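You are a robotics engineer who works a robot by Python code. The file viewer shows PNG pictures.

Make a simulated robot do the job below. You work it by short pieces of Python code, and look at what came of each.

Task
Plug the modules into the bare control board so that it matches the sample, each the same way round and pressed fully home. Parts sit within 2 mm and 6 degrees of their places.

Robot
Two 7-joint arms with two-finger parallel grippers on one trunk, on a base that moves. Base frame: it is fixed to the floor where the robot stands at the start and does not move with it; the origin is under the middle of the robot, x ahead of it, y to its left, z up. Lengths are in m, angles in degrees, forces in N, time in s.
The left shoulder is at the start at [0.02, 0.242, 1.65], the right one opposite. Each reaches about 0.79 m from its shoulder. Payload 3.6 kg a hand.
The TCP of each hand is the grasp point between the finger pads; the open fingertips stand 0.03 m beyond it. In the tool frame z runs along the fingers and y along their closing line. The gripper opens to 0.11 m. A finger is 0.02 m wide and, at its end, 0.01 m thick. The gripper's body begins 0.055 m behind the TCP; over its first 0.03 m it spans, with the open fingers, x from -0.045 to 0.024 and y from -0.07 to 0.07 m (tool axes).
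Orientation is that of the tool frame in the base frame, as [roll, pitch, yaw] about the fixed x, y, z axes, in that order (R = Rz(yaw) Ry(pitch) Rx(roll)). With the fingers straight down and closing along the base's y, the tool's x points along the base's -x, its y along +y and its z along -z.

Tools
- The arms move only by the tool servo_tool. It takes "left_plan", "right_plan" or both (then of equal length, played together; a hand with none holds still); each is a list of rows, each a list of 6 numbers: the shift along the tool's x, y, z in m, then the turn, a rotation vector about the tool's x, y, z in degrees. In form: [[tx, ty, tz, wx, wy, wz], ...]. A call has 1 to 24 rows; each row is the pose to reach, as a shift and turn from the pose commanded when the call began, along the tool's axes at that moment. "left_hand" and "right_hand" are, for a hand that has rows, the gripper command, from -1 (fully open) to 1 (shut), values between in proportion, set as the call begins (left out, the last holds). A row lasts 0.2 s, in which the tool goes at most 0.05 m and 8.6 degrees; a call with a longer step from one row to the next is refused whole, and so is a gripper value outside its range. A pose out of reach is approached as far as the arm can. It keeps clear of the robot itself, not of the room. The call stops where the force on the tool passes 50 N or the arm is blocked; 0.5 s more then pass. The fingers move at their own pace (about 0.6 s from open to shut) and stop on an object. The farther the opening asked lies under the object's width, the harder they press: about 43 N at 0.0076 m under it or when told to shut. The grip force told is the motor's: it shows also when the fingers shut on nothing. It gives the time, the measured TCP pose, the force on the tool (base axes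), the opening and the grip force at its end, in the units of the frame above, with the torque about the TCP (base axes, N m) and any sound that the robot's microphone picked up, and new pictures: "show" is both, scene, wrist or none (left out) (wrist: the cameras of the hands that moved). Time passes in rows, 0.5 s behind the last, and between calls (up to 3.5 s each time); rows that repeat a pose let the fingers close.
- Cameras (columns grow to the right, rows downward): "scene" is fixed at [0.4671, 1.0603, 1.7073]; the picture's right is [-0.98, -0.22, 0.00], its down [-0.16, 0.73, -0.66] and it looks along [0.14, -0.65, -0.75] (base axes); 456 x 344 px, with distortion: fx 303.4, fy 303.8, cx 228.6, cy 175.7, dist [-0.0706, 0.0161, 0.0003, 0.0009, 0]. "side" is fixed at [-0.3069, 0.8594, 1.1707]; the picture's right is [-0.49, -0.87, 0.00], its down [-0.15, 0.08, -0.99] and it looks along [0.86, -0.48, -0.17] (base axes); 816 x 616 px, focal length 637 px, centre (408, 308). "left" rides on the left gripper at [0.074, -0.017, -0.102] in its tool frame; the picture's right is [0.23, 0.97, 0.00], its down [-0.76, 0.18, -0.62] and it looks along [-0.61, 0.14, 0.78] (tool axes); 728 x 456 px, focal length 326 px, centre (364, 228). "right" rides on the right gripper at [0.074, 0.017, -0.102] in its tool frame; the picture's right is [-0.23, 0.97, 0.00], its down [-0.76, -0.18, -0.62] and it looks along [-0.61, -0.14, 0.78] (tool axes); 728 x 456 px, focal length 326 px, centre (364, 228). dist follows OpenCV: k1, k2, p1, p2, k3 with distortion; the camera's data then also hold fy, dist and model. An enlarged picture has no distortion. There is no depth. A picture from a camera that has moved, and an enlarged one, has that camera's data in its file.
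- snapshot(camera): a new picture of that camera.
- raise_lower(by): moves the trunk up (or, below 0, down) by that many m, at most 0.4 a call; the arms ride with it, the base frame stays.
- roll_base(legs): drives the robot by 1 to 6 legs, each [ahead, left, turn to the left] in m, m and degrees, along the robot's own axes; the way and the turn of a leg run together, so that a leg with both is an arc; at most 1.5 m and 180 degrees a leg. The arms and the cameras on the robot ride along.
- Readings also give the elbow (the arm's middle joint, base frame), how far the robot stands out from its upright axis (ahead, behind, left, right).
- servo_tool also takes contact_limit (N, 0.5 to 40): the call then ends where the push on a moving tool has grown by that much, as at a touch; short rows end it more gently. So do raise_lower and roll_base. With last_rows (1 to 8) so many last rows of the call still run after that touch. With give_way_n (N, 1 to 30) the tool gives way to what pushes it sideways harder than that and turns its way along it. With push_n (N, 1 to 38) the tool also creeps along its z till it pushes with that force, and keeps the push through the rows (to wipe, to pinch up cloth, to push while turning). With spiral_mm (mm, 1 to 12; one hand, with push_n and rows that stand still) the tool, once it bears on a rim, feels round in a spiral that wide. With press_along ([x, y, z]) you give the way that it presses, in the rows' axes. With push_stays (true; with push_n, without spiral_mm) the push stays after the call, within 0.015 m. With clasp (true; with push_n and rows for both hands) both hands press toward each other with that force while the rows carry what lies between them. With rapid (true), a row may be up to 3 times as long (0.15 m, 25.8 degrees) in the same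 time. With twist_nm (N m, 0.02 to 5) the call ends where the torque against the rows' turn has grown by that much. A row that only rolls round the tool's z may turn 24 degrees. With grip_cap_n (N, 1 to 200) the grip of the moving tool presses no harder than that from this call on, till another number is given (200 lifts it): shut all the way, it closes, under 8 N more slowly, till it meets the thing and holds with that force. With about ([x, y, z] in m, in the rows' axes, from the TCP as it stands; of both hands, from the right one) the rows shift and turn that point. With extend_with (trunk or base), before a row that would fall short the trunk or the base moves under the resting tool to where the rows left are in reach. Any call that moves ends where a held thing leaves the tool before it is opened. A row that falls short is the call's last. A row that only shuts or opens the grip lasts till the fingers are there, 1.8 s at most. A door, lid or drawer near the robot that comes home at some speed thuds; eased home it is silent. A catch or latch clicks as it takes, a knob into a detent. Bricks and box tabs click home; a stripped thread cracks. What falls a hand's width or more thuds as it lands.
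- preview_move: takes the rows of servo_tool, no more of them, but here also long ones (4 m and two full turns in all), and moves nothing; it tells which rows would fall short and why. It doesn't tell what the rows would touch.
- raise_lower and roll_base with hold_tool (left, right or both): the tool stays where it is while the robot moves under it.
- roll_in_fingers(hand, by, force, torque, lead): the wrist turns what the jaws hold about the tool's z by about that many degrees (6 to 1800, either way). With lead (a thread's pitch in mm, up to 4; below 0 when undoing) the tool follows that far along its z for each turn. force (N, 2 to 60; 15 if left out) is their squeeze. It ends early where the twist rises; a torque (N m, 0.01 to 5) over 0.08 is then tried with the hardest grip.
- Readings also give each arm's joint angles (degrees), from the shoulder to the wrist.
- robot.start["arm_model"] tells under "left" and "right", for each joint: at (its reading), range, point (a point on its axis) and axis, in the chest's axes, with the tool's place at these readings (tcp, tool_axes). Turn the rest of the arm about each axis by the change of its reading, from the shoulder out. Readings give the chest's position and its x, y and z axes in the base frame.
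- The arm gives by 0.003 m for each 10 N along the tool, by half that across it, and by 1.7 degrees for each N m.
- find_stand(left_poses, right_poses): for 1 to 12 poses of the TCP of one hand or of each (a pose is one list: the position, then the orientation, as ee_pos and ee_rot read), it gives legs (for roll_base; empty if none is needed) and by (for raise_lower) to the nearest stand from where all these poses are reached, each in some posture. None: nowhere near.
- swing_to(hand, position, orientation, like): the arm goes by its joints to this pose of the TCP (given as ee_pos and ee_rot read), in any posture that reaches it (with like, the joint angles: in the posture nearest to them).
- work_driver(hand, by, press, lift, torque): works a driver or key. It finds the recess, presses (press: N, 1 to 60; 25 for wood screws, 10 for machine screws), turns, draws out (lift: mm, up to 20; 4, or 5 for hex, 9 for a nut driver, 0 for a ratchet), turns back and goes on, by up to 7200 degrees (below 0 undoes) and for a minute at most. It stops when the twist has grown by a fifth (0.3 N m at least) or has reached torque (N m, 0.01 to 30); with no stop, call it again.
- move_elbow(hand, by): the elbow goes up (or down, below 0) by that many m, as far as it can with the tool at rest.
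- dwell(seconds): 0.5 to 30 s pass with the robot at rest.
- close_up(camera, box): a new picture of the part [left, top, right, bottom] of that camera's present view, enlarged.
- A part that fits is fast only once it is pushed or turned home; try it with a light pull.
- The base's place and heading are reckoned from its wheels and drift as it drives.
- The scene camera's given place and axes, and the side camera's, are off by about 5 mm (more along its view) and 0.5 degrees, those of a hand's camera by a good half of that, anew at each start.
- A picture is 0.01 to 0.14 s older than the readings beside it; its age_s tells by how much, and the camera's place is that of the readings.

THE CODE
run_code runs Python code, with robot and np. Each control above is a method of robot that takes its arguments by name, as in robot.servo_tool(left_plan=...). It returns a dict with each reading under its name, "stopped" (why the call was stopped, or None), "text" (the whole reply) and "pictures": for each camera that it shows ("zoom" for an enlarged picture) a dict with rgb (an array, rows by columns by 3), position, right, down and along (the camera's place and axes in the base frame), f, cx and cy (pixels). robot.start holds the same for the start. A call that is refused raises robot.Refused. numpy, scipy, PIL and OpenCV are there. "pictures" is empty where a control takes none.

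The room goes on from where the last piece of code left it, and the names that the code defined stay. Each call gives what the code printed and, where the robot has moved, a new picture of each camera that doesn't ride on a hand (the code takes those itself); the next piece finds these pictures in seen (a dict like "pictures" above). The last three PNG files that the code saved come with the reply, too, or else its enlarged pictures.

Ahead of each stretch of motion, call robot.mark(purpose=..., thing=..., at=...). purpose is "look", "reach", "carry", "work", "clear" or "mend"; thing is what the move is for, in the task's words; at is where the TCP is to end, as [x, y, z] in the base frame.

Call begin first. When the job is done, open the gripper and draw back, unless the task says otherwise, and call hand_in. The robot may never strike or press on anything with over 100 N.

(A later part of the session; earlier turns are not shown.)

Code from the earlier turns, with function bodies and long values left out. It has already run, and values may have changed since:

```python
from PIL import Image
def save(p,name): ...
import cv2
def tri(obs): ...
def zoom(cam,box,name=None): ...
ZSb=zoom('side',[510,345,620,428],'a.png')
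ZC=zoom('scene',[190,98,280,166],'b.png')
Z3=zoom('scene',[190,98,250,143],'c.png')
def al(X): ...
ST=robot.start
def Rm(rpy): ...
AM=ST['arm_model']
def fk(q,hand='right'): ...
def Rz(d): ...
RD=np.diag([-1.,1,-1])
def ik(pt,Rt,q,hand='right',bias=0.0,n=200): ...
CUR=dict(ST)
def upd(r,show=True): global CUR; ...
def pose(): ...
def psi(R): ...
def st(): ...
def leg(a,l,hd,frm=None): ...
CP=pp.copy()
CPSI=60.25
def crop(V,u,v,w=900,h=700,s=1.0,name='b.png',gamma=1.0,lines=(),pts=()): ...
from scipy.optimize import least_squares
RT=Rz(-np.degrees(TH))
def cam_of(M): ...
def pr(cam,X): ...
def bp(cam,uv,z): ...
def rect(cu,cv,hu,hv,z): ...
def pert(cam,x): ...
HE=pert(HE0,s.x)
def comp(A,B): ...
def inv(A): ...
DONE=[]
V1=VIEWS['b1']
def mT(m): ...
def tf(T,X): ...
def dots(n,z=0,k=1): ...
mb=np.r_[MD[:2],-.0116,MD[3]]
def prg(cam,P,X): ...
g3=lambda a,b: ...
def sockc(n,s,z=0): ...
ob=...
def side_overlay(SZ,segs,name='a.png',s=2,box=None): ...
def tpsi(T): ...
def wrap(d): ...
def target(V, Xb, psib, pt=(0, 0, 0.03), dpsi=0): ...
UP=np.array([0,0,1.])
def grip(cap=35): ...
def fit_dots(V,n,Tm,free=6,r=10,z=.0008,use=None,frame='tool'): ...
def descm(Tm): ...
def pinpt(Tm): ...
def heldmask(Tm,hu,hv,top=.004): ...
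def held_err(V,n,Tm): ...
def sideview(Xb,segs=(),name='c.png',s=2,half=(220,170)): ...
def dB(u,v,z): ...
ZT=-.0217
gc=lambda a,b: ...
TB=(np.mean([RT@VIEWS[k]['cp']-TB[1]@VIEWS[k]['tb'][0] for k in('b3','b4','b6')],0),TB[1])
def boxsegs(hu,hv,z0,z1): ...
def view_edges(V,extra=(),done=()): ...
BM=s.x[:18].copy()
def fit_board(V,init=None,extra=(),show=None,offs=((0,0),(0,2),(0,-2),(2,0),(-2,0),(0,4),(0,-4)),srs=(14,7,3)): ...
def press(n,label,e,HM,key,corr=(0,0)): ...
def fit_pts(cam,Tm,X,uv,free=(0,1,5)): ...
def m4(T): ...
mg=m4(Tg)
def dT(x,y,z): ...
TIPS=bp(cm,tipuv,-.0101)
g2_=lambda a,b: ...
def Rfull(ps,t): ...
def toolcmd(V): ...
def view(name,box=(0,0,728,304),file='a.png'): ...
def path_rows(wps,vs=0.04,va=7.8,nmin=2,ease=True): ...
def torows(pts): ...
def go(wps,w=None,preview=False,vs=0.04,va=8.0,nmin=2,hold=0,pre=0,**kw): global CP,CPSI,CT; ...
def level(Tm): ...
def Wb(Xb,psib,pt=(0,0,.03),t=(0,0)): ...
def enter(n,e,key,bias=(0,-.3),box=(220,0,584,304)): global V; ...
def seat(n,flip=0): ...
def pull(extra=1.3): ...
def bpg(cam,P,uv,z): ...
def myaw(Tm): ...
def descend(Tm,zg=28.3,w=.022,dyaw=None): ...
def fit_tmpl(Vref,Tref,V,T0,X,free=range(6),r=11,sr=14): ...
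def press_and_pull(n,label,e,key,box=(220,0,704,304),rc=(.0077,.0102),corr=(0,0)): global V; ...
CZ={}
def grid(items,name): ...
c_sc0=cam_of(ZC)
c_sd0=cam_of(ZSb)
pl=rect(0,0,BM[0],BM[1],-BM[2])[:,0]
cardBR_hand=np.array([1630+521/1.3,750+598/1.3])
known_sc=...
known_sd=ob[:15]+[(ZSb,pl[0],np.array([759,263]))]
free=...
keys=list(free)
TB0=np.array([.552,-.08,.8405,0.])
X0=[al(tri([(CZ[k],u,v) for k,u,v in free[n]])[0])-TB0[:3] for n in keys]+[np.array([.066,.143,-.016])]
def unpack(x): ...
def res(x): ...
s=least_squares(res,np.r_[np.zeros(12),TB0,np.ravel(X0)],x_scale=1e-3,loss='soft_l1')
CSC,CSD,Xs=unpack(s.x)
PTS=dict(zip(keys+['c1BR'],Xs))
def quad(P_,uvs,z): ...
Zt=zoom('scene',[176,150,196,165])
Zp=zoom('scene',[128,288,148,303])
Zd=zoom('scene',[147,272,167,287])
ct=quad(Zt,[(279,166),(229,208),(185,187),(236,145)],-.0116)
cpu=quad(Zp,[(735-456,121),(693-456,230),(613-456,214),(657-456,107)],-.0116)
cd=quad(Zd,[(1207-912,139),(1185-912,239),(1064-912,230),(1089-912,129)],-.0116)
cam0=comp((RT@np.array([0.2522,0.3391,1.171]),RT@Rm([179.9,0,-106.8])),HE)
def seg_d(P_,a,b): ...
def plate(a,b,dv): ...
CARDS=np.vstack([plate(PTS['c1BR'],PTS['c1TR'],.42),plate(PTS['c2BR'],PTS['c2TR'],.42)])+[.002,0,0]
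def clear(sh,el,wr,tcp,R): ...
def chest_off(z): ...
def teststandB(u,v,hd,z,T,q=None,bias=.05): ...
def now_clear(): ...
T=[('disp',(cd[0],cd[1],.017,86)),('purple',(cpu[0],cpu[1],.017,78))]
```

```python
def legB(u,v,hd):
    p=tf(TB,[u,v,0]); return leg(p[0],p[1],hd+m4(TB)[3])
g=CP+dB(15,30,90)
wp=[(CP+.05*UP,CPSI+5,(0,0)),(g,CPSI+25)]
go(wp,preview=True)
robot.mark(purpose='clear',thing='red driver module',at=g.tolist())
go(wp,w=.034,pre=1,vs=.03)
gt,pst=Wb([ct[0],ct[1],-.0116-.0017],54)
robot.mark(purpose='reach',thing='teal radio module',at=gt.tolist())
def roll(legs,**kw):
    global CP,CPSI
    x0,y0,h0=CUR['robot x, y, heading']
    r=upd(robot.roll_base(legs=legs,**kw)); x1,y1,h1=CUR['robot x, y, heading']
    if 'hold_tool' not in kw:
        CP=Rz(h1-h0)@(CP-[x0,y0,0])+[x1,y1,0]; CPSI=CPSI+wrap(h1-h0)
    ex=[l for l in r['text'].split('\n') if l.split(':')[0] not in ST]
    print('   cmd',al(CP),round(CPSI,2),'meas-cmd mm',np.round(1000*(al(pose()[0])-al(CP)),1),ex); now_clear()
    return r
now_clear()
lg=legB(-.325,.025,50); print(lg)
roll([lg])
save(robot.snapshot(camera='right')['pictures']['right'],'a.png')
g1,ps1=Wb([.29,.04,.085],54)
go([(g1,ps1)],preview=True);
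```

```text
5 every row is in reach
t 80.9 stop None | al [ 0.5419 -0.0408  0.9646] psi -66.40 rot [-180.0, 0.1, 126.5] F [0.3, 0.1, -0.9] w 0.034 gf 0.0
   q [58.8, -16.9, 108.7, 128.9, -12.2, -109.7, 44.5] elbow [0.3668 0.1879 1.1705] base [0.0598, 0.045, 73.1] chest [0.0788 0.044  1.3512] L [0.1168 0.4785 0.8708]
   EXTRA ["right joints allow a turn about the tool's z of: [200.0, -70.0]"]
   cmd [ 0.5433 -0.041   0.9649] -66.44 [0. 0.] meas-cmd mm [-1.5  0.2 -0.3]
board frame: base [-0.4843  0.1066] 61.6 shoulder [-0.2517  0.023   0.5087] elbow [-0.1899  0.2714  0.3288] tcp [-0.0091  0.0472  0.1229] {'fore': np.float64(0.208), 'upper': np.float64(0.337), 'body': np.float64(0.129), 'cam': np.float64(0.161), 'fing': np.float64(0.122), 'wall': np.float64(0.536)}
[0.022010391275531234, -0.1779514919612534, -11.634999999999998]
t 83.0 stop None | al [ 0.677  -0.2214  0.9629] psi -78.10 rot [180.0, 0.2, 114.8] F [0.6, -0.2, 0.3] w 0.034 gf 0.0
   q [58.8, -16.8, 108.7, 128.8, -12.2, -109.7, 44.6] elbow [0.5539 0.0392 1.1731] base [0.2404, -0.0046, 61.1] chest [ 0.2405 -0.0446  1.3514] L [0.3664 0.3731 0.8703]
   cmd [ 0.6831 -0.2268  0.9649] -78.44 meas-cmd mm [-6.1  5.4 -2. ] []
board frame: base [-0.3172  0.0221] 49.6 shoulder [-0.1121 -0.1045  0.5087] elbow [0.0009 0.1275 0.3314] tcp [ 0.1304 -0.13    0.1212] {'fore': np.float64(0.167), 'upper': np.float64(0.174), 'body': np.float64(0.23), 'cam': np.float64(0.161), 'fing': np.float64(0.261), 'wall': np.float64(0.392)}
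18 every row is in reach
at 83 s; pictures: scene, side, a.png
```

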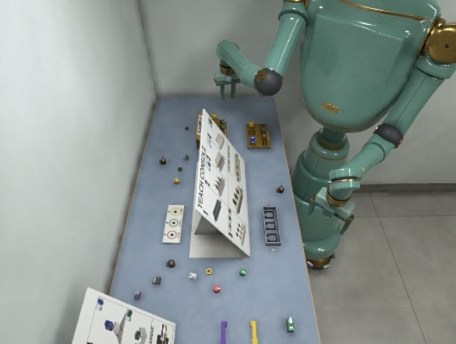

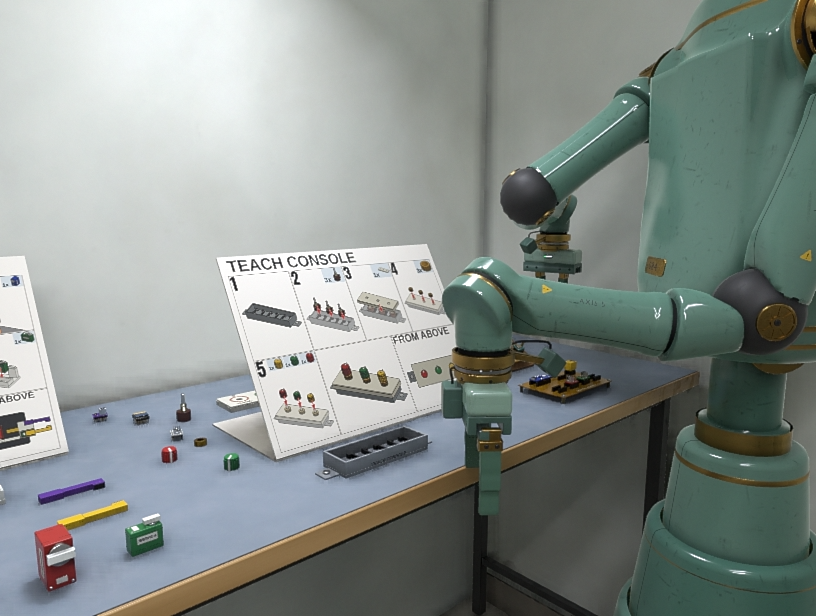

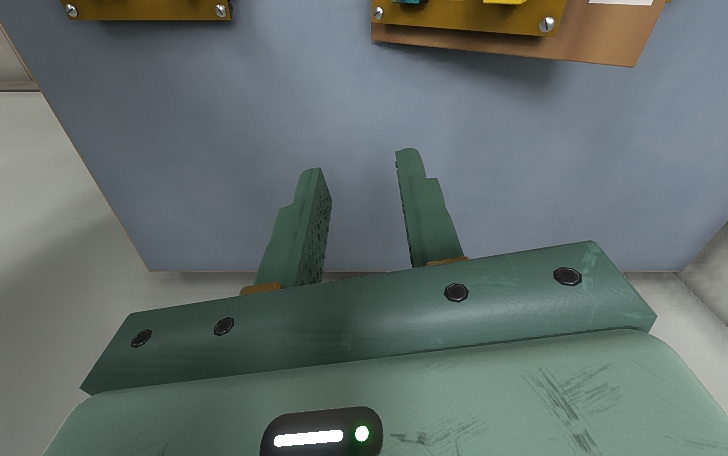

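```python
CP=pose()[0].copy(); CP[2]=.9645; CPSI=psi(pose()[1])
V=view('t0',box=(0,0,242,76),file=None)
cw=comp(toolcmd(V),HE)
c=bp(cw,np.array([(64.5,17.5),(231.5,20.5)])*6,TB[0][2]-.008); print(c,tf(TB,pl[[0,3]]))
g1,ps1=Wb([.29,.03,.085],54)
go([(g1,ps1)],va=8.3); now_clear()
V=view('t1')
```

```text
[[ 0.4937 -0.1635  0.8337]
 [ 0.5965 -0.167   0.8337]] [[ 0.498  -0.165   0.8337]
 [ 0.5978 -0.1675  0.8337]]
t 86.8 stop None | al [ 0.8401 -0.0651  0.9554] psi 52.60 rot [179.9, 0.0, -114.5] F [-1.0, -0.1, 1.2] w 0.034 gf 0.1
   q [45.1, -10.3, 66.1, 88.6, -1.3, -121.3, -27.1] elbow [ 0.5568 -0.004   1.1303] base [0.2401, -0.0045, 61.2] chest [ 0.2402 -0.045   1.3491] L [0.3657 0.3737 0.8709]
   EXTRA ["right joints allow a turn about the tool's z of: [240.0, -210.0]"]
   cmd [ 0.8405 -0.0655  0.9567] 52.56 [0. 0.] meas-cmd mm [-0.4  0.4 -1.3]
board frame: base [-0.3174  0.0223] 49.7 shoulder [-0.1124 -0.1048  0.5066] elbow [0.0048 0.0844 0.2886] tcp [0.2896 0.0304 0.1137] {'fore': np.float64(0.083), 'upper': np.float64(0.158), 'body': np.float64(0.058), 'cam': np.float64(0.115), 'fing': np.float64(0.114), 'wall': np.float64(0.349)}
at 87 s; pictures: scene, side, a.png
```

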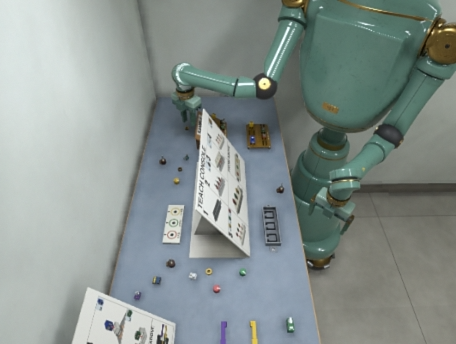

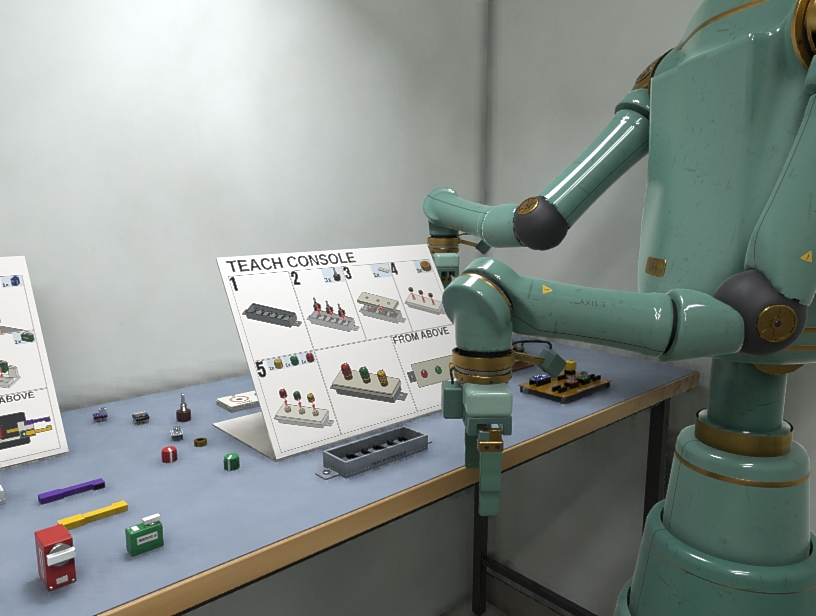

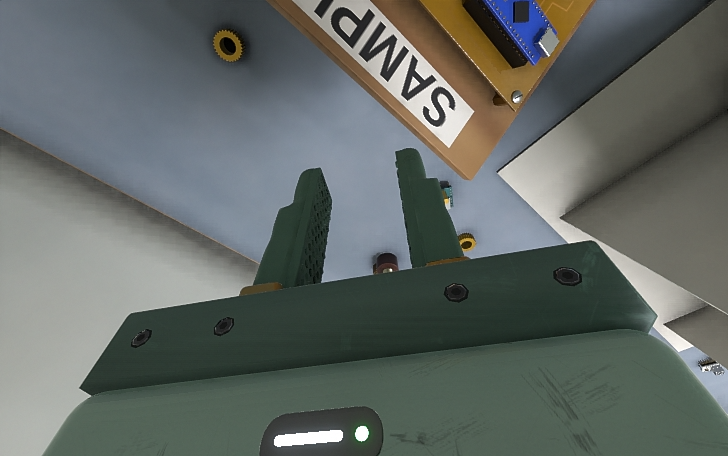

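```python
def chestB():
    I=inv(TB); return tf(I,al(CUR['chest position'])), I[1]@RT@np.array(CUR['chest axes']).T
def simpath(q,T,n=12,verbose=True):
    C=chestB(); p,R,_,_=fk(q); p=tf(C,p); ps=tpsi((p,C[1]@R)); cur=np.r_[p,ps]
    for name,t in T:
        t=np.array(t,float); cur[3]=t[3]+wrap(cur[3]-t[3]); worst={}
        for s in np.linspace(0,1,n+1)[1:]:
            x=cur+(t-cur)*s; q,e=ik(tf(inv(C),x[:3]),C[1].T@Rz(x[3])@RD,q); pts=tf(C,fk(q)[2])
            for k,v in clear(pts[1],pts[3],pts[5],x[:3],Rz(x[3])@RD).items(): worst[k]=float(min(v,worst.get(k,9)))
        cur=t; print(' ',name,np.round(q),round(e,4),'elbow',pts[3],worst)
    return q
def swivel(q,deg):
    q=np.array(q,float); p0,R0,pts,_=fk(q); 
    for k in range(int(abs(deg)/2)):
        p,R,pts,axs=fk(q); J=np.vstack([np.cross(axs,p-pts).T,axs.T]); nv=np.linalg.svd(J)[2][-1]
        ax=pts[5]-pts[1]; ax/=np.linalg.norm(ax); tang=np.cross(ax,pts[3]-pts[1]); de=np.cross(axs[:3],pts[3]-pts[:3]).T@nv[:3]
        q=q+nv*(2*np.sign(deg))/((de@tang)/(tang@tang)); q,_=ik(p0,R0,q)
    return q
q0=np.array(CUR['right_joint angles'])
T=[('over',(.315,.105,.10,54)),('hover',(ct[0],ct[1],.045,54)),('teal',(ct[0],ct[1],.017,54))]
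for d in(0,-20,-40,-60):
    q=swivel(q0,d); print(d,np.round(q),tf(chestB(),fk(q)[2][3])); simpath(q,T)
cb=comp(inv(TB),comp(toolcmd(V),HE))
print('card foot',bp(cb,np.array([497,172])*6.,ZT+.003),'expected (0.2595,0.151)')
gg=crop(V,2700,1150,700,500,1.6,'b.png',.7,lines=pr(cb,tf(mT(np.r_[ct,54-90]),rect(0,0,.0077,.0102,0))))
```

```text
0 [  45.  -10.   66.   89.   -1. -121.  -27.] [0.0061 0.0827 0.2859]
  over [  49.   -8.   61.   71.   -6. -112.  -18.] 0.0 elbow [0.0263 0.0869 0.3019] {'fore': 0.036, 'upper': 0.146, 'body': 0.034, 'cam': 0.055, 'fing': 0.096, 'wall': 0.348}
  hover [  46.   -6.   57.   59.   -7. -101.  -15.] 0.0 elbow [0.0254 0.0734 0.2895] {'fore': 0.001, 'upper': 0.146, 'body': 0.032, 'cam': 0.046, 'fing': 0.097, 'wall': 0.338}
  teal [ 44.  -3.  56.  52.  -7. -95. -14.] 0.0 elbow [0.0342 0.0605 0.2851] {'fore': 0.001, 'upper': 0.142, 'body': 0.037, 'cam': 0.048, 'fing': 0.111, 'wall': 0.325}
-20 [  34.   -3.   50.   89.   24. -135.   -6.] [0.0058 0.0285 0.2494]
  over [  39.    0.   41.   71.   19. -123.   -0.] 0.0 elbow [0.0338 0.039  0.2704] {'fore': 0.042, 'upper': 0.146, 'body': 0.034, 'cam': 0.055, 'fing': 0.096, 'wall': 0.294}
  hover [  37.    2.   35.   59.   17. -109.    0.] 0.0 elbow [0.0347 0.0291 0.2651] {'fore': 0.012, 'upper': 0.147, 'body': 0.032, 'cam': 0.046, 'fing': 0.097, 'wall': 0.294}
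  teal [  37.    4.   33.   52.   16. -101.   -1.] 0.0 elbow [0.0429 0.0206 0.2657] {'fore': 0.013, 'upper': 0.149, 'body': 0.037, 'cam': 0.048, 'fing': 0.111, 'wall': 0.286}
-40 [  25.    7.   35.   89.   49. -143.   15.] [ 0.0172 -0.0336  0.2308]
  over [  33.   10.   24.   71.   42. -128.   16.] 0.0 elbow [ 0.0525 -0.0126  0.2573] {'fore': 0.054, 'upper': 0.162, 'body': 0.034, 'cam': 0.055, 'fing': 0.096, 'wall': 0.232}
  hover [  33.   11.   16.   59.   37. -111.   12.] 0.0 elbow [ 0.0543 -0.0133  0.2582] {'fore': 0.024, 'upper': 0.162, 'body': 0.032, 'cam': 0.046, 'fing': 0.097, 'wall': 0.25}
  teal [  33.   13.   14.   52.   35. -102.    9.] 0.0 elbow [ 0.0604 -0.0152  0.2617] {'fore': 0.024, 'upper': 0.161, 'body': 0.037, 'cam': 0.048, 'fing': 0.111, 'wall': 0.25}
-60 [  18.   19.   22.   89.   67. -142.   29.] [ 0.039  -0.0961  0.2329]
  over [  30.   19.   10.   71.   57. -127.   25.] 0.0 elbow [ 0.073  -0.051   0.2604] {'fore': 0.064, 'upper': 0.182, 'body': 0.034, 'cam': 0.055, 'fing': 0.096, 'wall': 0.172}
  hover [  31.   18.    3.   59.   50. -110.   19.] 0.0 elbow [ 0.0718 -0.0393  0.2624] {'fore': 0.03, 'upper': 0.174, 'body': 0.032, 'cam': 0.046, 'fing': 0.097, 'wall': 0.214}
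  teal [  33.   18.    1.   52.   47. -101.   15.] 0.0 elbow [ 0.0751 -0.0358  0.2659] {'fore': 0.03, 'upper': 0.17, 'body': 0.037, 'cam': 0.048, 'fing': 0.111, 'wall': 0.226}
card foot [ 0.258   0.149  -0.0187] expected (0.2595,0.151)
b.png origin (2350, 900) scale 1.6
at 87 s; pictures: b.png
```

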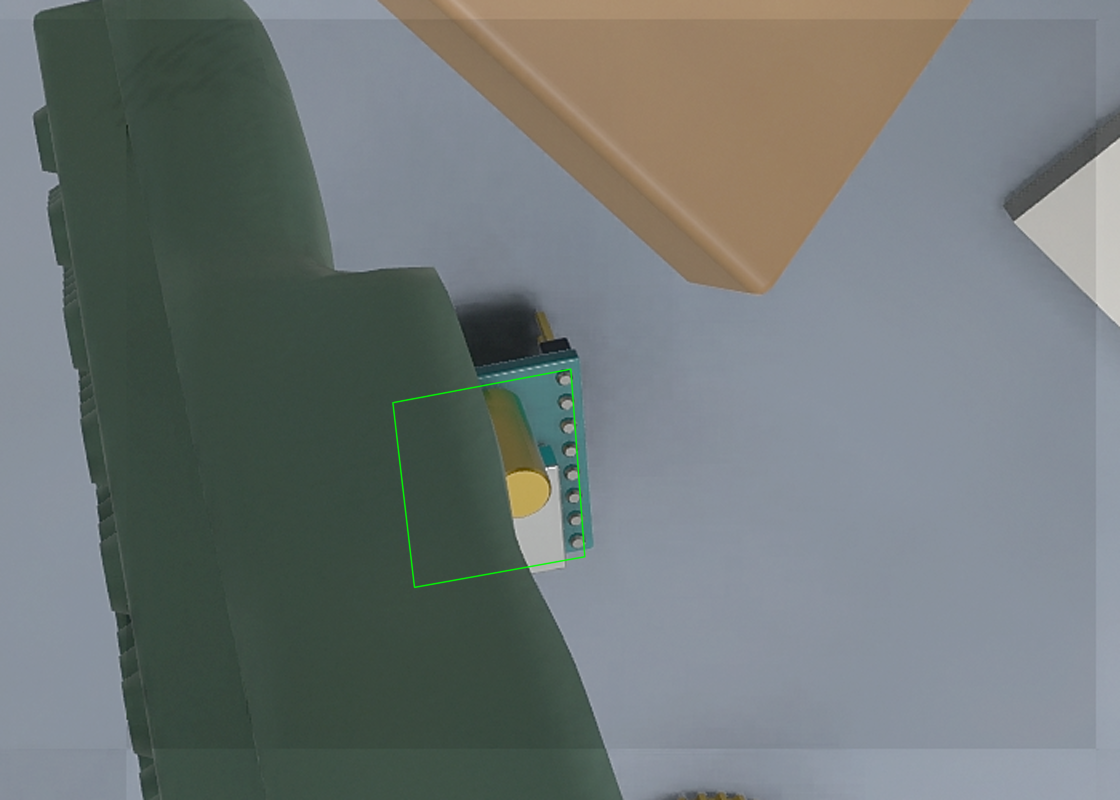

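```python
r=upd(robot.move_elbow(hand='right',by=-0.07)); print([l for l in r['text'].split('\n') if l.split(':')[0] not in ST]); now_clear()
print('meas-cmd',np.round(1000*(al(pose()[0])-al(CP)),1))
simpath(np.array(CUR['right_joint angles']),T)
save(robot.snapshot(camera='right')['pictures']['right'],'a.png')
```

```text
t 87.9 stop None | al [ 0.8402 -0.0653  0.9561] psi 52.50 rot [-179.9, -0.3, -114.6] F [-0.3, -0.1, 0.0] w 0.034 gf 0.2
   q [28.3, 2.1, 41.4, 88.5, 37.8, -140.5, 5.8] elbow [ 0.5583 -0.0915  1.0772] base [0.2401, -0.0045, 61.2] chest [ 0.2404 -0.0454  1.3489] L [0.3658 0.3735 0.871 ]
['right hand out of reach, approached as far as the arm can: row 1']
board frame: base [-0.3174  0.0223] 49.7 shoulder [-0.1122 -0.1053  0.5063] elbow [ 0.0085 -0.0031  0.2355] tcp [0.2897 0.0301 0.1144] {'fore': np.float64(0.1), 'upper': np.float64(0.175), 'body': np.float64(0.058), 'cam': np.float64(0.114), 'fing': np.float64(0.114), 'wall': np.float64(0.262)}
meas-cmd [-0.3  0.2 -0.6]
  over [  35.    6.   31.   71.   33. -127.    9.] 0.0 elbow [0.0433 0.0096 0.2603] {'fore': 0.048, 'upper': 0.153, 'body': 0.034, 'cam': 0.055, 'fing': 0.096, 'wall': 0.26}
  hover [  34.    7.   24.   59.   29. -111.    8.] 0.0 elbow [0.0451 0.0039 0.2588] {'fore': 0.019, 'upper': 0.154, 'body': 0.032, 'cam': 0.046, 'fing': 0.097, 'wall': 0.269}
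  teal [  34.    9.   22.   52.   28. -102.    5.] 0.0 elbow [ 0.0523 -0.0011  0.2614] {'fore': 0.019, 'upper': 0.155, 'body': 0.037, 'cam': 0.048, 'fing': 0.111, 'wall': 0.264}
at 88 s; pictures: scene, side, a.png
```

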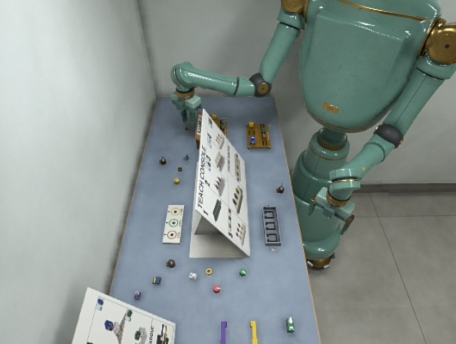

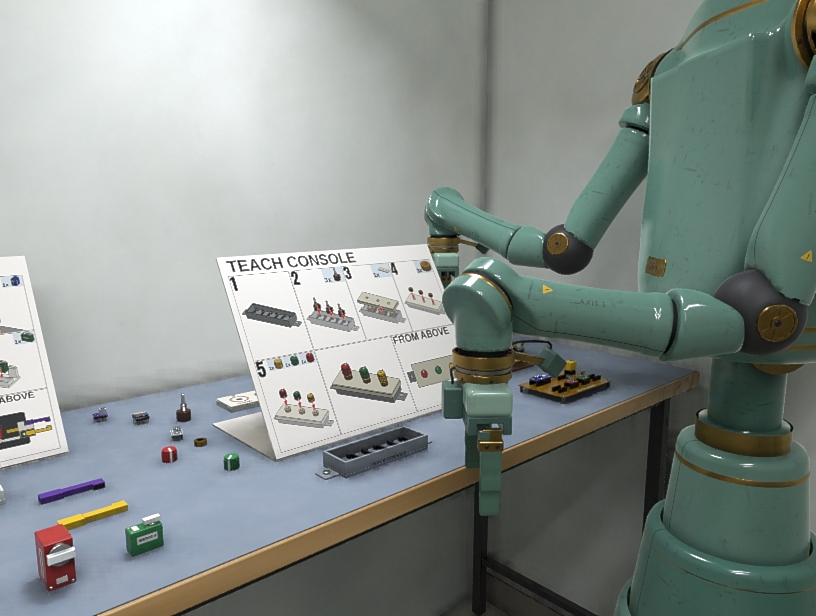

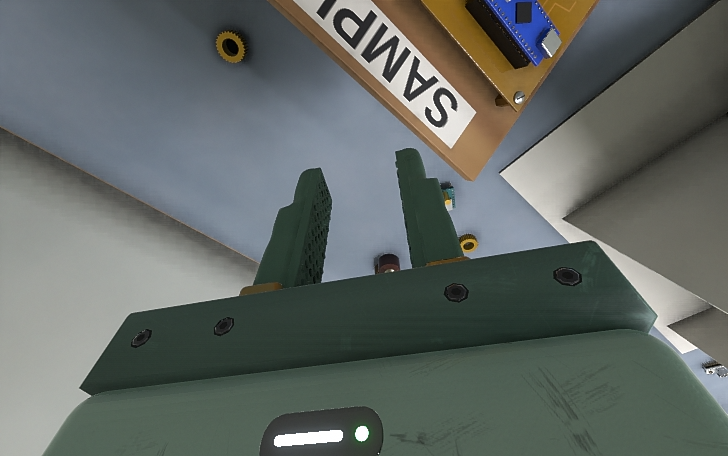

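```python
print('sample corner',bp(cb,gg(762,292),.055))
Dt=dots('teal',.0003)
Tt=fit_pts(cb,mT(np.r_[ct,54-90]),Dt[[0,3,7]],np.array([gg(564,379),gg(570,451),gg(577,541)])); mt=m4(Tt); print(mt)
a,_=Wb([.319,.09,.077],54); b,ps=Wb([.31,.112,.022],54)
go([(a,ps),(b,ps)],vs=.02); now_clear()
simpath(np.array(CUR['right_joint angles']),[('hover',(mt[0],mt[1],.035,54)),('teal',(mt[0],mt[1],.017,54))])
V=view('t2')
cb=comp(inv(TB),comp(toolcmd(V),HE)); c=pr(cb,mt[:3])
gg=crop(V,c[0],c[1],440,440,2.5,'b.png',.7,pts=pr(cb,tf(Tt,Dt)))
zoom('scene',[165,70,245,130],'c.png');
```

```text
sample corner [0.2627 0.0903 0.055 ]
rms px 0.40 [  0.3027   0.1319  -0.0116 -35.7782]
t 90.0 stop None | al [0.862  0.0148 0.8937] psi 52.40 rot [-179.8, -0.1, -114.7] F [0.3, 0.4, 0.2] w 0.034 gf 0.2
   q [32.9, 7.7, 26.8, 62.2, 29.8, -113.5, 6.1] elbow [ 0.5923 -0.093   1.0986] base [0.2401, -0.0045, 61.2] chest [ 0.2404 -0.0448  1.349 ] L [0.3658 0.3738 0.8709]
   EXTRA ["right joints allow a turn about the tool's z of: [210.0, -200.0]"]
   cmd [0.8625 0.016  0.8937] 52.56 [0. 0.] meas-cmd mm [-0.6 -1.2 -0. ]
board frame: base [-0.3174  0.0223] 49.7 shoulder [-0.1122 -0.1046  0.5064] elbow [ 0.0426 -0.0037  0.2569] tcp [0.3095 0.1108 0.052 ] {'fore': np.float64(0.036), 'upper': np.float64(0.162), 'body': np.float64(0.045), 'cam': np.float64(0.059), 'fing': np.float64(0.114), 'wall': np.float64(0.261)}
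  hover [  34.    7.   24.   57.   28. -108.    6.] 0.0 elbow [0.0455 0.0034 0.2588] {'fore': 0.02, 'upper': 0.156, 'body': 0.04, 'cam': 0.05, 'fing': 0.114, 'wall': 0.262}
  teal [  34.    9.   22.   52.   27. -103.    5.] 0.0 elbow [0.0505 0.0004 0.2608] {'fore': 0.02, 'upper': 0.155, 'body': 0.041, 'cam': 0.051, 'fing': 0.114, 'wall': 0.265}
b.png origin (2163, 737) scale 2.5
at 90 s; pictures: scene, side, a.png, b.png, c.png
```

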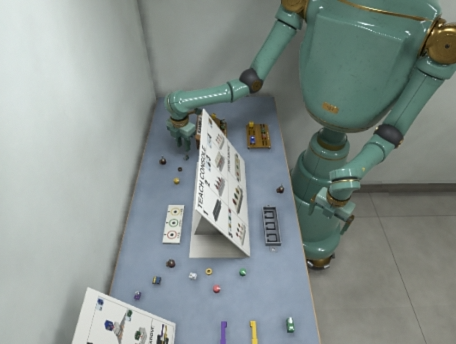

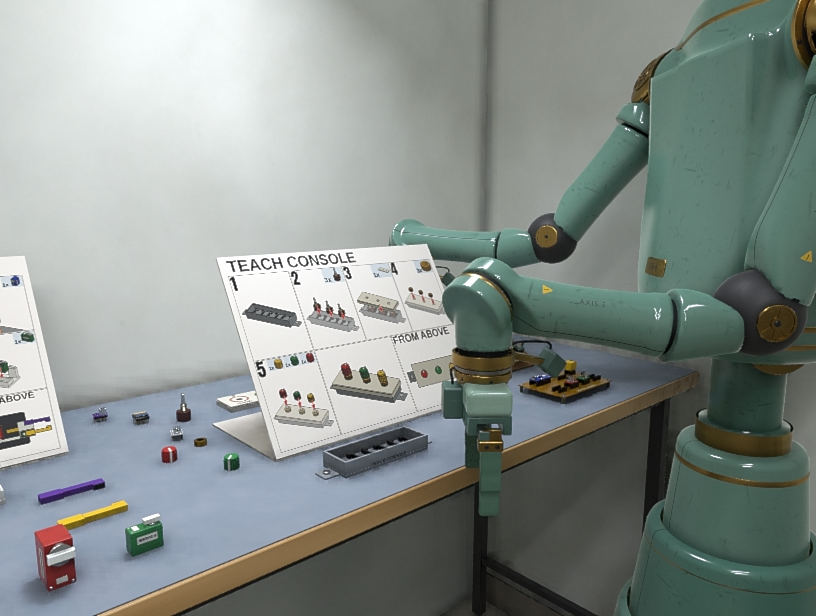

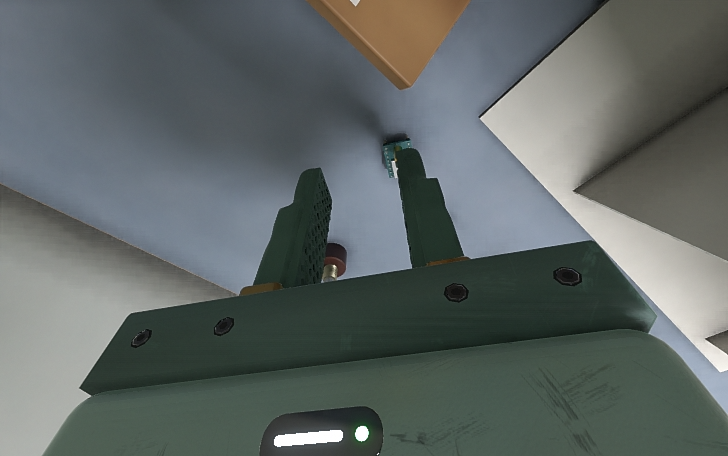

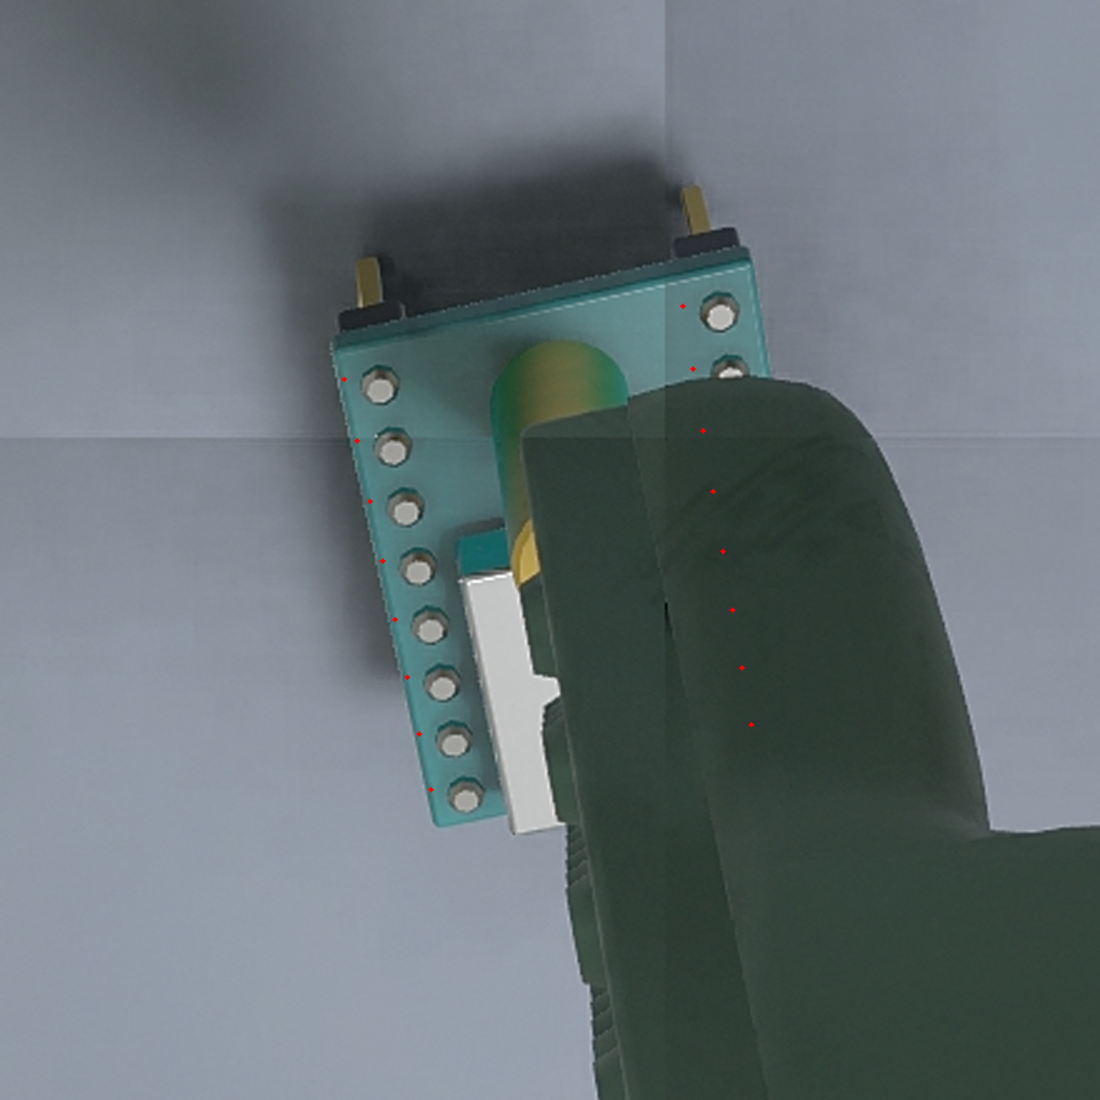

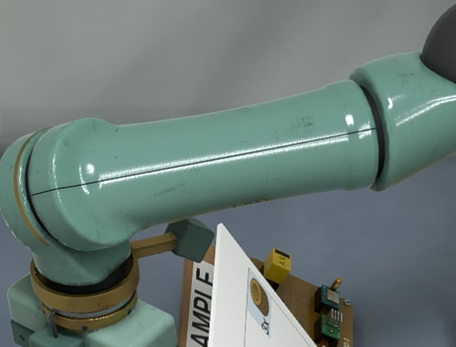

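```python
Tm=comp(inv(comp(inv(TB),toolcmd(V))),Tt); print(descm(Tm))
uv=np.array([gg(*p) for p in [(719.5,311.5),(380,386),(392.5,447),(405.5,508),(417.5,567.5),(430,626),(442,684),(454,740.5),(465.5,796.5)]])
Tm=fit_pts(HE,Tm,Dt[[0,8,9,10,11,12,13,14,15]],uv,(0,1,2,5)); print(descm(Tm))
assert abs(Tm[0][2]-.0636)<.002
descend(Tm,zg=28.4,w=.026); now_clear()
V=view('t3',box=(300,130,421,282),file=None)
Tm=(np.array([0,0,.028]),RD@Rz(-90))
gg=crop(V,2170,1100,500,440,2.4,'b.png',.7,pts=pr(HE,tf(Tm,TIPS)))
zoom('scene',[165,80,245,140],'c.png');
```

```text
in tool [-11.76  17.61  63.6 ] yaw 0.22 tilt [0. 0.]
rms px 0.07 in tool [-12.03  18.9   63.  ] yaw 0.32 tilt [0. 0.]
t 91.5 stop None | al [0.8549 0.0368 0.8585] psi 53.10 rot [-179.7, -0.2, -114.0] F [-0.4, 0.1, 0.2] w 0.0253 gf 0.1
   q [34.3, 8.5, 22.1, 52.2, 26.8, -102.5, 4.8] elbow [ 0.6005 -0.0887  1.1059] base [0.2401, -0.0045, 61.2] chest [ 0.2402 -0.0449  1.349 ] L [0.3658 0.3738 0.8709]
   EXTRA ["right joints allow a turn about the tool's z of: [200.0, -190.0]"]
   cmd [0.8548 0.037  0.8591] 52.89 [0. 0.] meas-cmd mm [ 0.1 -0.3 -0.6]
board frame: base [-0.3174  0.0223] 49.7 shoulder [-0.1124 -0.1047  0.5065] elbow [0.0506 0.0008 0.2642] tcp [0.3018 0.1326 0.0168] {'fore': np.float64(0.022), 'upper': np.float64(0.156), 'body': np.float64(0.048), 'cam': np.float64(0.057), 'fing': np.float64(0.122), 'wall': np.float64(0.266)}
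b.png origin (1920, 880) scale 2.4
at 91 s; pictures: scene, side, b.png, c.png
```

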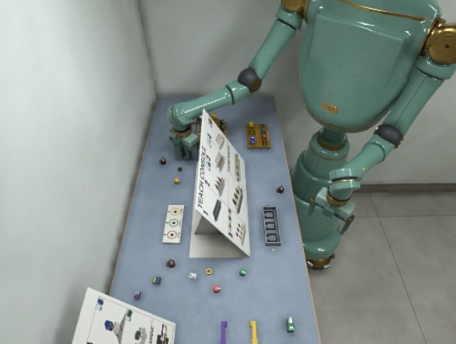

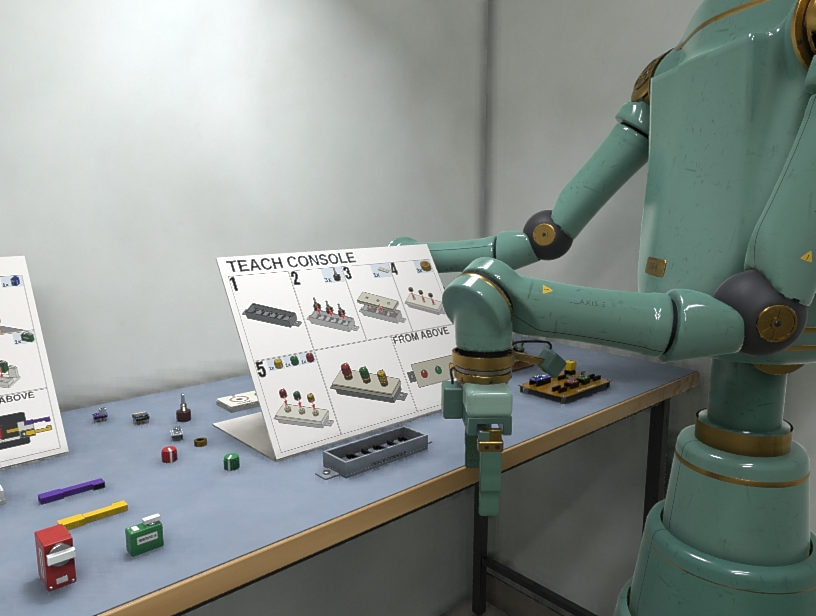

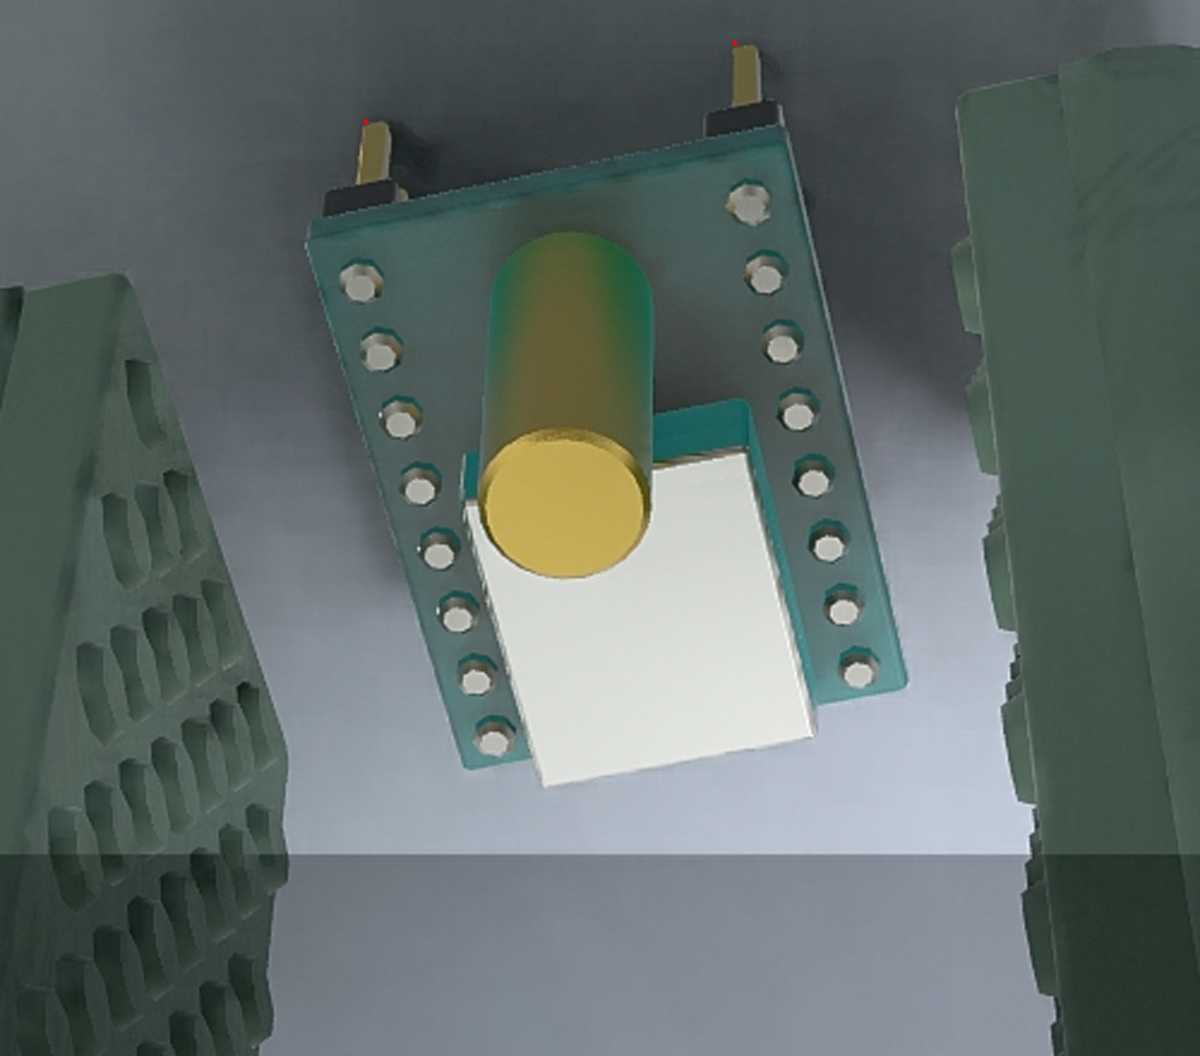

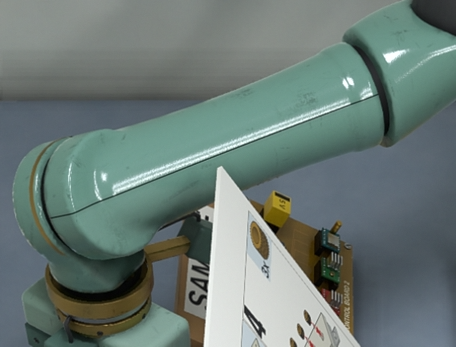

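```python
uv=np.array([gg(*p) for p in [(749.5,201.5),(766,273),(782.5,342.5),(798.5,410),(814,476),(829.5,541),(844,604),(859,666),(361.5,281),(381.5,350),(401,416.5),(420.5,483),(439.5,548.5),(458.5,612),(477,674),(495,736)]])
Tt3=fit_pts(HE,Tm,Dt,uv,(0,1,2,5)); print(descm(Tt3))
cm=comp(inv(Tt3),HE)
for h in(.012,.013,.014): print(h,bp(cm,gg(566,508),h))
for h in(.003,.004): print(h,bp(cm,np.array([gg(746,452),gg(814,736),gg(545,787),gg(467,504)]),h).ravel())
if Tt3[0][2]<.0275: go([(CP+(.0282-Tt3[0][2])*UP,CPSI)],nmin=1)
assert Tt3[0][2]<.0289
grip(35)
V=view('t4',box=(300,130,421,282),file=None)
gg4=crop(V,2170,1100,500,440,2.4,'b.png',.7)
```

```text
rms px 0.23 in tool [-0.42  0.24 28.65] yaw -0.20 tilt [0. 0.]
0.012 [ 0.0001 -0.006   0.012 ]
0.013 [-0.     -0.0066  0.013 ]
0.014 [-0.0002 -0.0071  0.014 ]
0.003 [-0.0046 -0.0016  0.003  -0.0046  0.0095  0.003   0.0047  0.0096  0.003   0.0046 -0.0017  0.003 ]
0.004 [-0.0047 -0.0022  0.004  -0.0047  0.0089  0.004   0.0045  0.0089  0.004   0.0044 -0.0023  0.004 ]
t 92.4 stop None | al [0.8554 0.0372 0.8585] psi 53.10 rot [-179.7, -0.3, -114.0] F [0.6, 0.4, 0.4] w 0.0147 gf 30.3
   q [34.5, 8.6, 22.0, 51.8, 26.7, -102.3, 4.8] elbow [ 0.6003 -0.0883  1.1048] base [0.2401, -0.0045, 61.2] chest [ 0.2402 -0.0449  1.349 ] L [0.3657 0.3737 0.8709]
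   EXTRA ['right_mean force: [-0.11, -0.12, 0.12]', "right joints allow a turn about the tool's z of: [200.0, -190.0]"]
   cmd [0.8548 0.037  0.8591] 52.89 [0. 0.] meas-cmd mm [ 0.6  0.1 -0.6]
b.png origin (1920, 880) scale 2.4
at 92 s; pictures: scene, side, b.png
```

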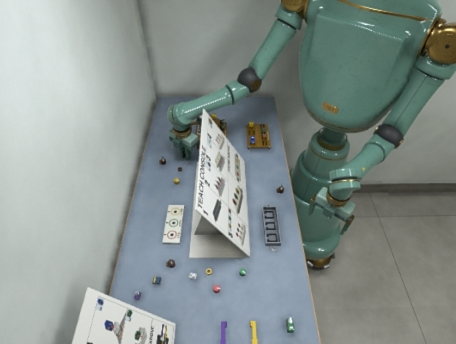

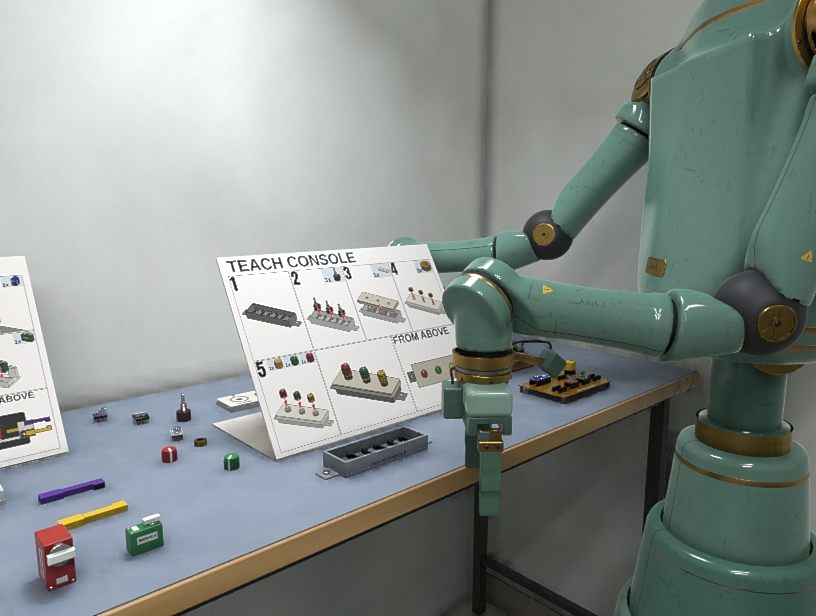

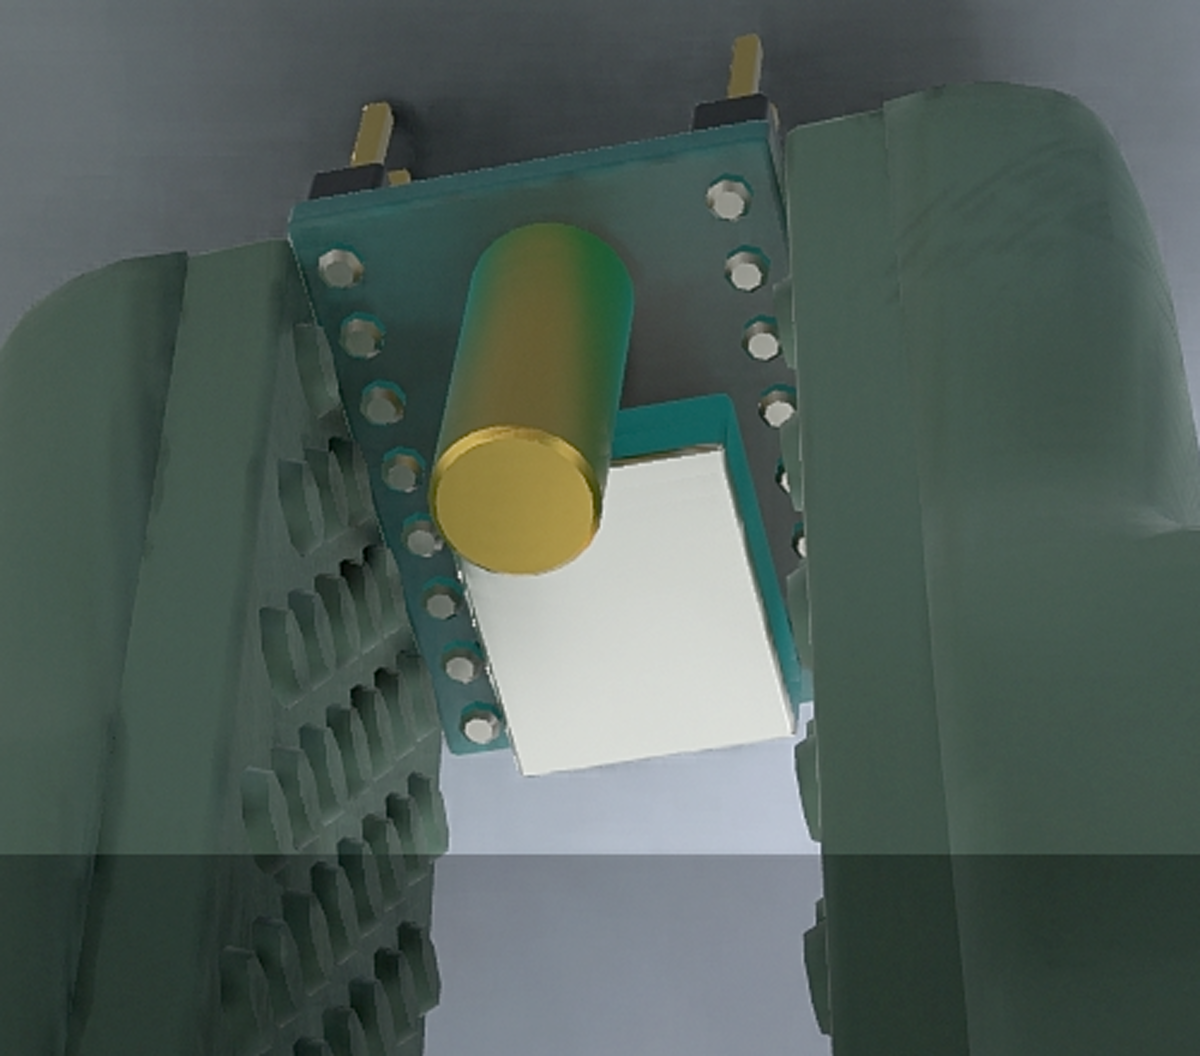

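```python
XT=np.vstack([bp(cm,gg(566,508),.013),bp(cm,np.array([gg(746,452),gg(814,736),gg(545,787)]),.003),bp(cm,np.array([gg(746,45),gg(376,121)]),-.0101),Dt[[0,1,2,8,9,10,11,13,14,15]]])
uv=np.array([gg4(*p) for p in [(516,505),(723,449),(794,734),(525,776),(749,35),(378,102),(729.5,197),(746.5,269),(763,339),(341,267),(362,335),(382.5,402.5),(402.5,469.5),(441,600),(460,662),(479.5,724)]])
HELD=fit_pts(HE,Tt3,XT,uv,range(6)); print(descm(HELD))
wp=[(CP+.012*UP,CPSI),(Wb([.313,.112,.025],54)[0],CPSI),(Wb([.319,.085,.098],54)[0],CPSI),(Wb([.30,.02,.098],54)[0],CPSI),(Wb([.215,-.035,.098],54)[0],CPSI+10)]
pts=go(wp,preview=True,vs=.025)
simpath(np.array(CUR['right_joint angles']),[(i,np.r_[tf(inv(TB),RT@p[:3]),p[3]+1.44]) for i,p in enumerate(pts)],n=2)
```

```text
rms px 0.27 in tool [ 0.4  -0.15 27.95] yaw 0.16 tilt [ 0.03 -4.01]
13 every row is in reach
  0 [  34.    8.   23.   56.   28. -106.    6.] 0.0 elbow [0.0469 0.0018 0.2592] {'fore': 0.022, 'upper': 0.156, 'body': 0.043, 'cam': 0.054, 'fing': 0.117, 'wall': 0.266}
  1 [  34.    8.   26.   60.   29. -112.    6.] 0.0 elbow [ 0.0463 -0.0006  0.2578] {'fore': 0.026, 'upper': 0.157, 'body': 0.043, 'cam': 0.055, 'fing': 0.114, 'wall': 0.264}
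  2 [  34.    7.   28.   65.   31. -118.    6.] 0.0 elbow [0.0449 0.0001 0.2571] {'fore': 0.035, 'upper': 0.158, 'body': 0.043, 'cam': 0.057, 'fing': 0.11, 'wall': 0.265}
  3 [  34.    6.   31.   69.   32. -124.    7.] 0.0 elbow [0.0434 0.0039 0.2578] {'fore': 0.045, 'upper': 0.156, 'body': 0.04, 'cam': 0.058, 'fing': 0.104, 'wall': 0.267}
  4 [  35.    5.   34.   74.   33. -131.    8.] 0.0 elbow [0.0416 0.0087 0.2589] {'fore': 0.056, 'upper': 0.155, 'body': 0.041, 'cam': 0.064, 'fing': 0.099, 'wall': 0.271}
  5 [  35.    4.   37.   79.   35. -136.    8.] 0.0 elbow [0.0372 0.0103 0.2569] {'fore': 0.069, 'upper': 0.155, 'body': 0.049, 'cam': 0.075, 'fing': 0.1, 'wall': 0.274}
  6 [  33.    4.   40.   84.   36. -140.    7.] 0.0 elbow [0.0302 0.0063 0.2511] {'fore': 0.083, 'upper': 0.158, 'body': 0.057, 'cam': 0.091, 'fing': 0.103, 'wall': 0.271}
  7 [  31.    2.   43.   88.   38. -143.    5.] 0.0 elbow [0.0193 0.0019 0.2434] {'fore': 0.097, 'upper': 0.164, 'body': 0.062, 'cam': 0.109, 'fing': 0.111, 'wall': 0.267}
  8 [  28.    0.   45.   94.   40. -146.    3.] 0.0 elbow [ 0.0047 -0.0004  0.2357] {'fore': 0.11, 'upper': 0.172, 'body': 0.065, 'cam': 0.127, 'fing': 0.119, 'wall': 0.265}
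  9 [  26.   -2.   47.   99.   41. -150.    0.] 0.0 elbow [-0.0117 -0.0012  0.2289] {'fore': 0.122, 'upper': 0.181, 'body': 0.072, 'cam': 0.144, 'fing': 0.126, 'wall': 0.264}
  10 [  24.   -4.   49.  105.   43. -153.   -2.] 0.0 elbow [-0.0287 -0.0016  0.2231] {'fore': 0.134, 'upper': 0.19, 'body': 0.085, 'cam': 0.16, 'fing': 0.135, 'wall': 0.263}
  11 [  22.   -7.   51.  110.   45. -155.   -5.] 0.0 elbow [-0.0457 -0.0023  0.2184] {'fore': 0.144, 'upper': 0.2, 'body': 0.1, 'cam': 0.177, 'fing': 0.146, 'wall': 0.263}
  12 [  21.   -8.   52.  112.   46. -157.   -6.] 0.0 elbow [-0.0541 -0.0028  0.2164] {'fore': 0.152, 'upper': 0.208, 'body': 0.111, 'cam': 0.19, 'fing': 0.155, 'wall': 0.262}
at 92 s; pictures: scene, side
```

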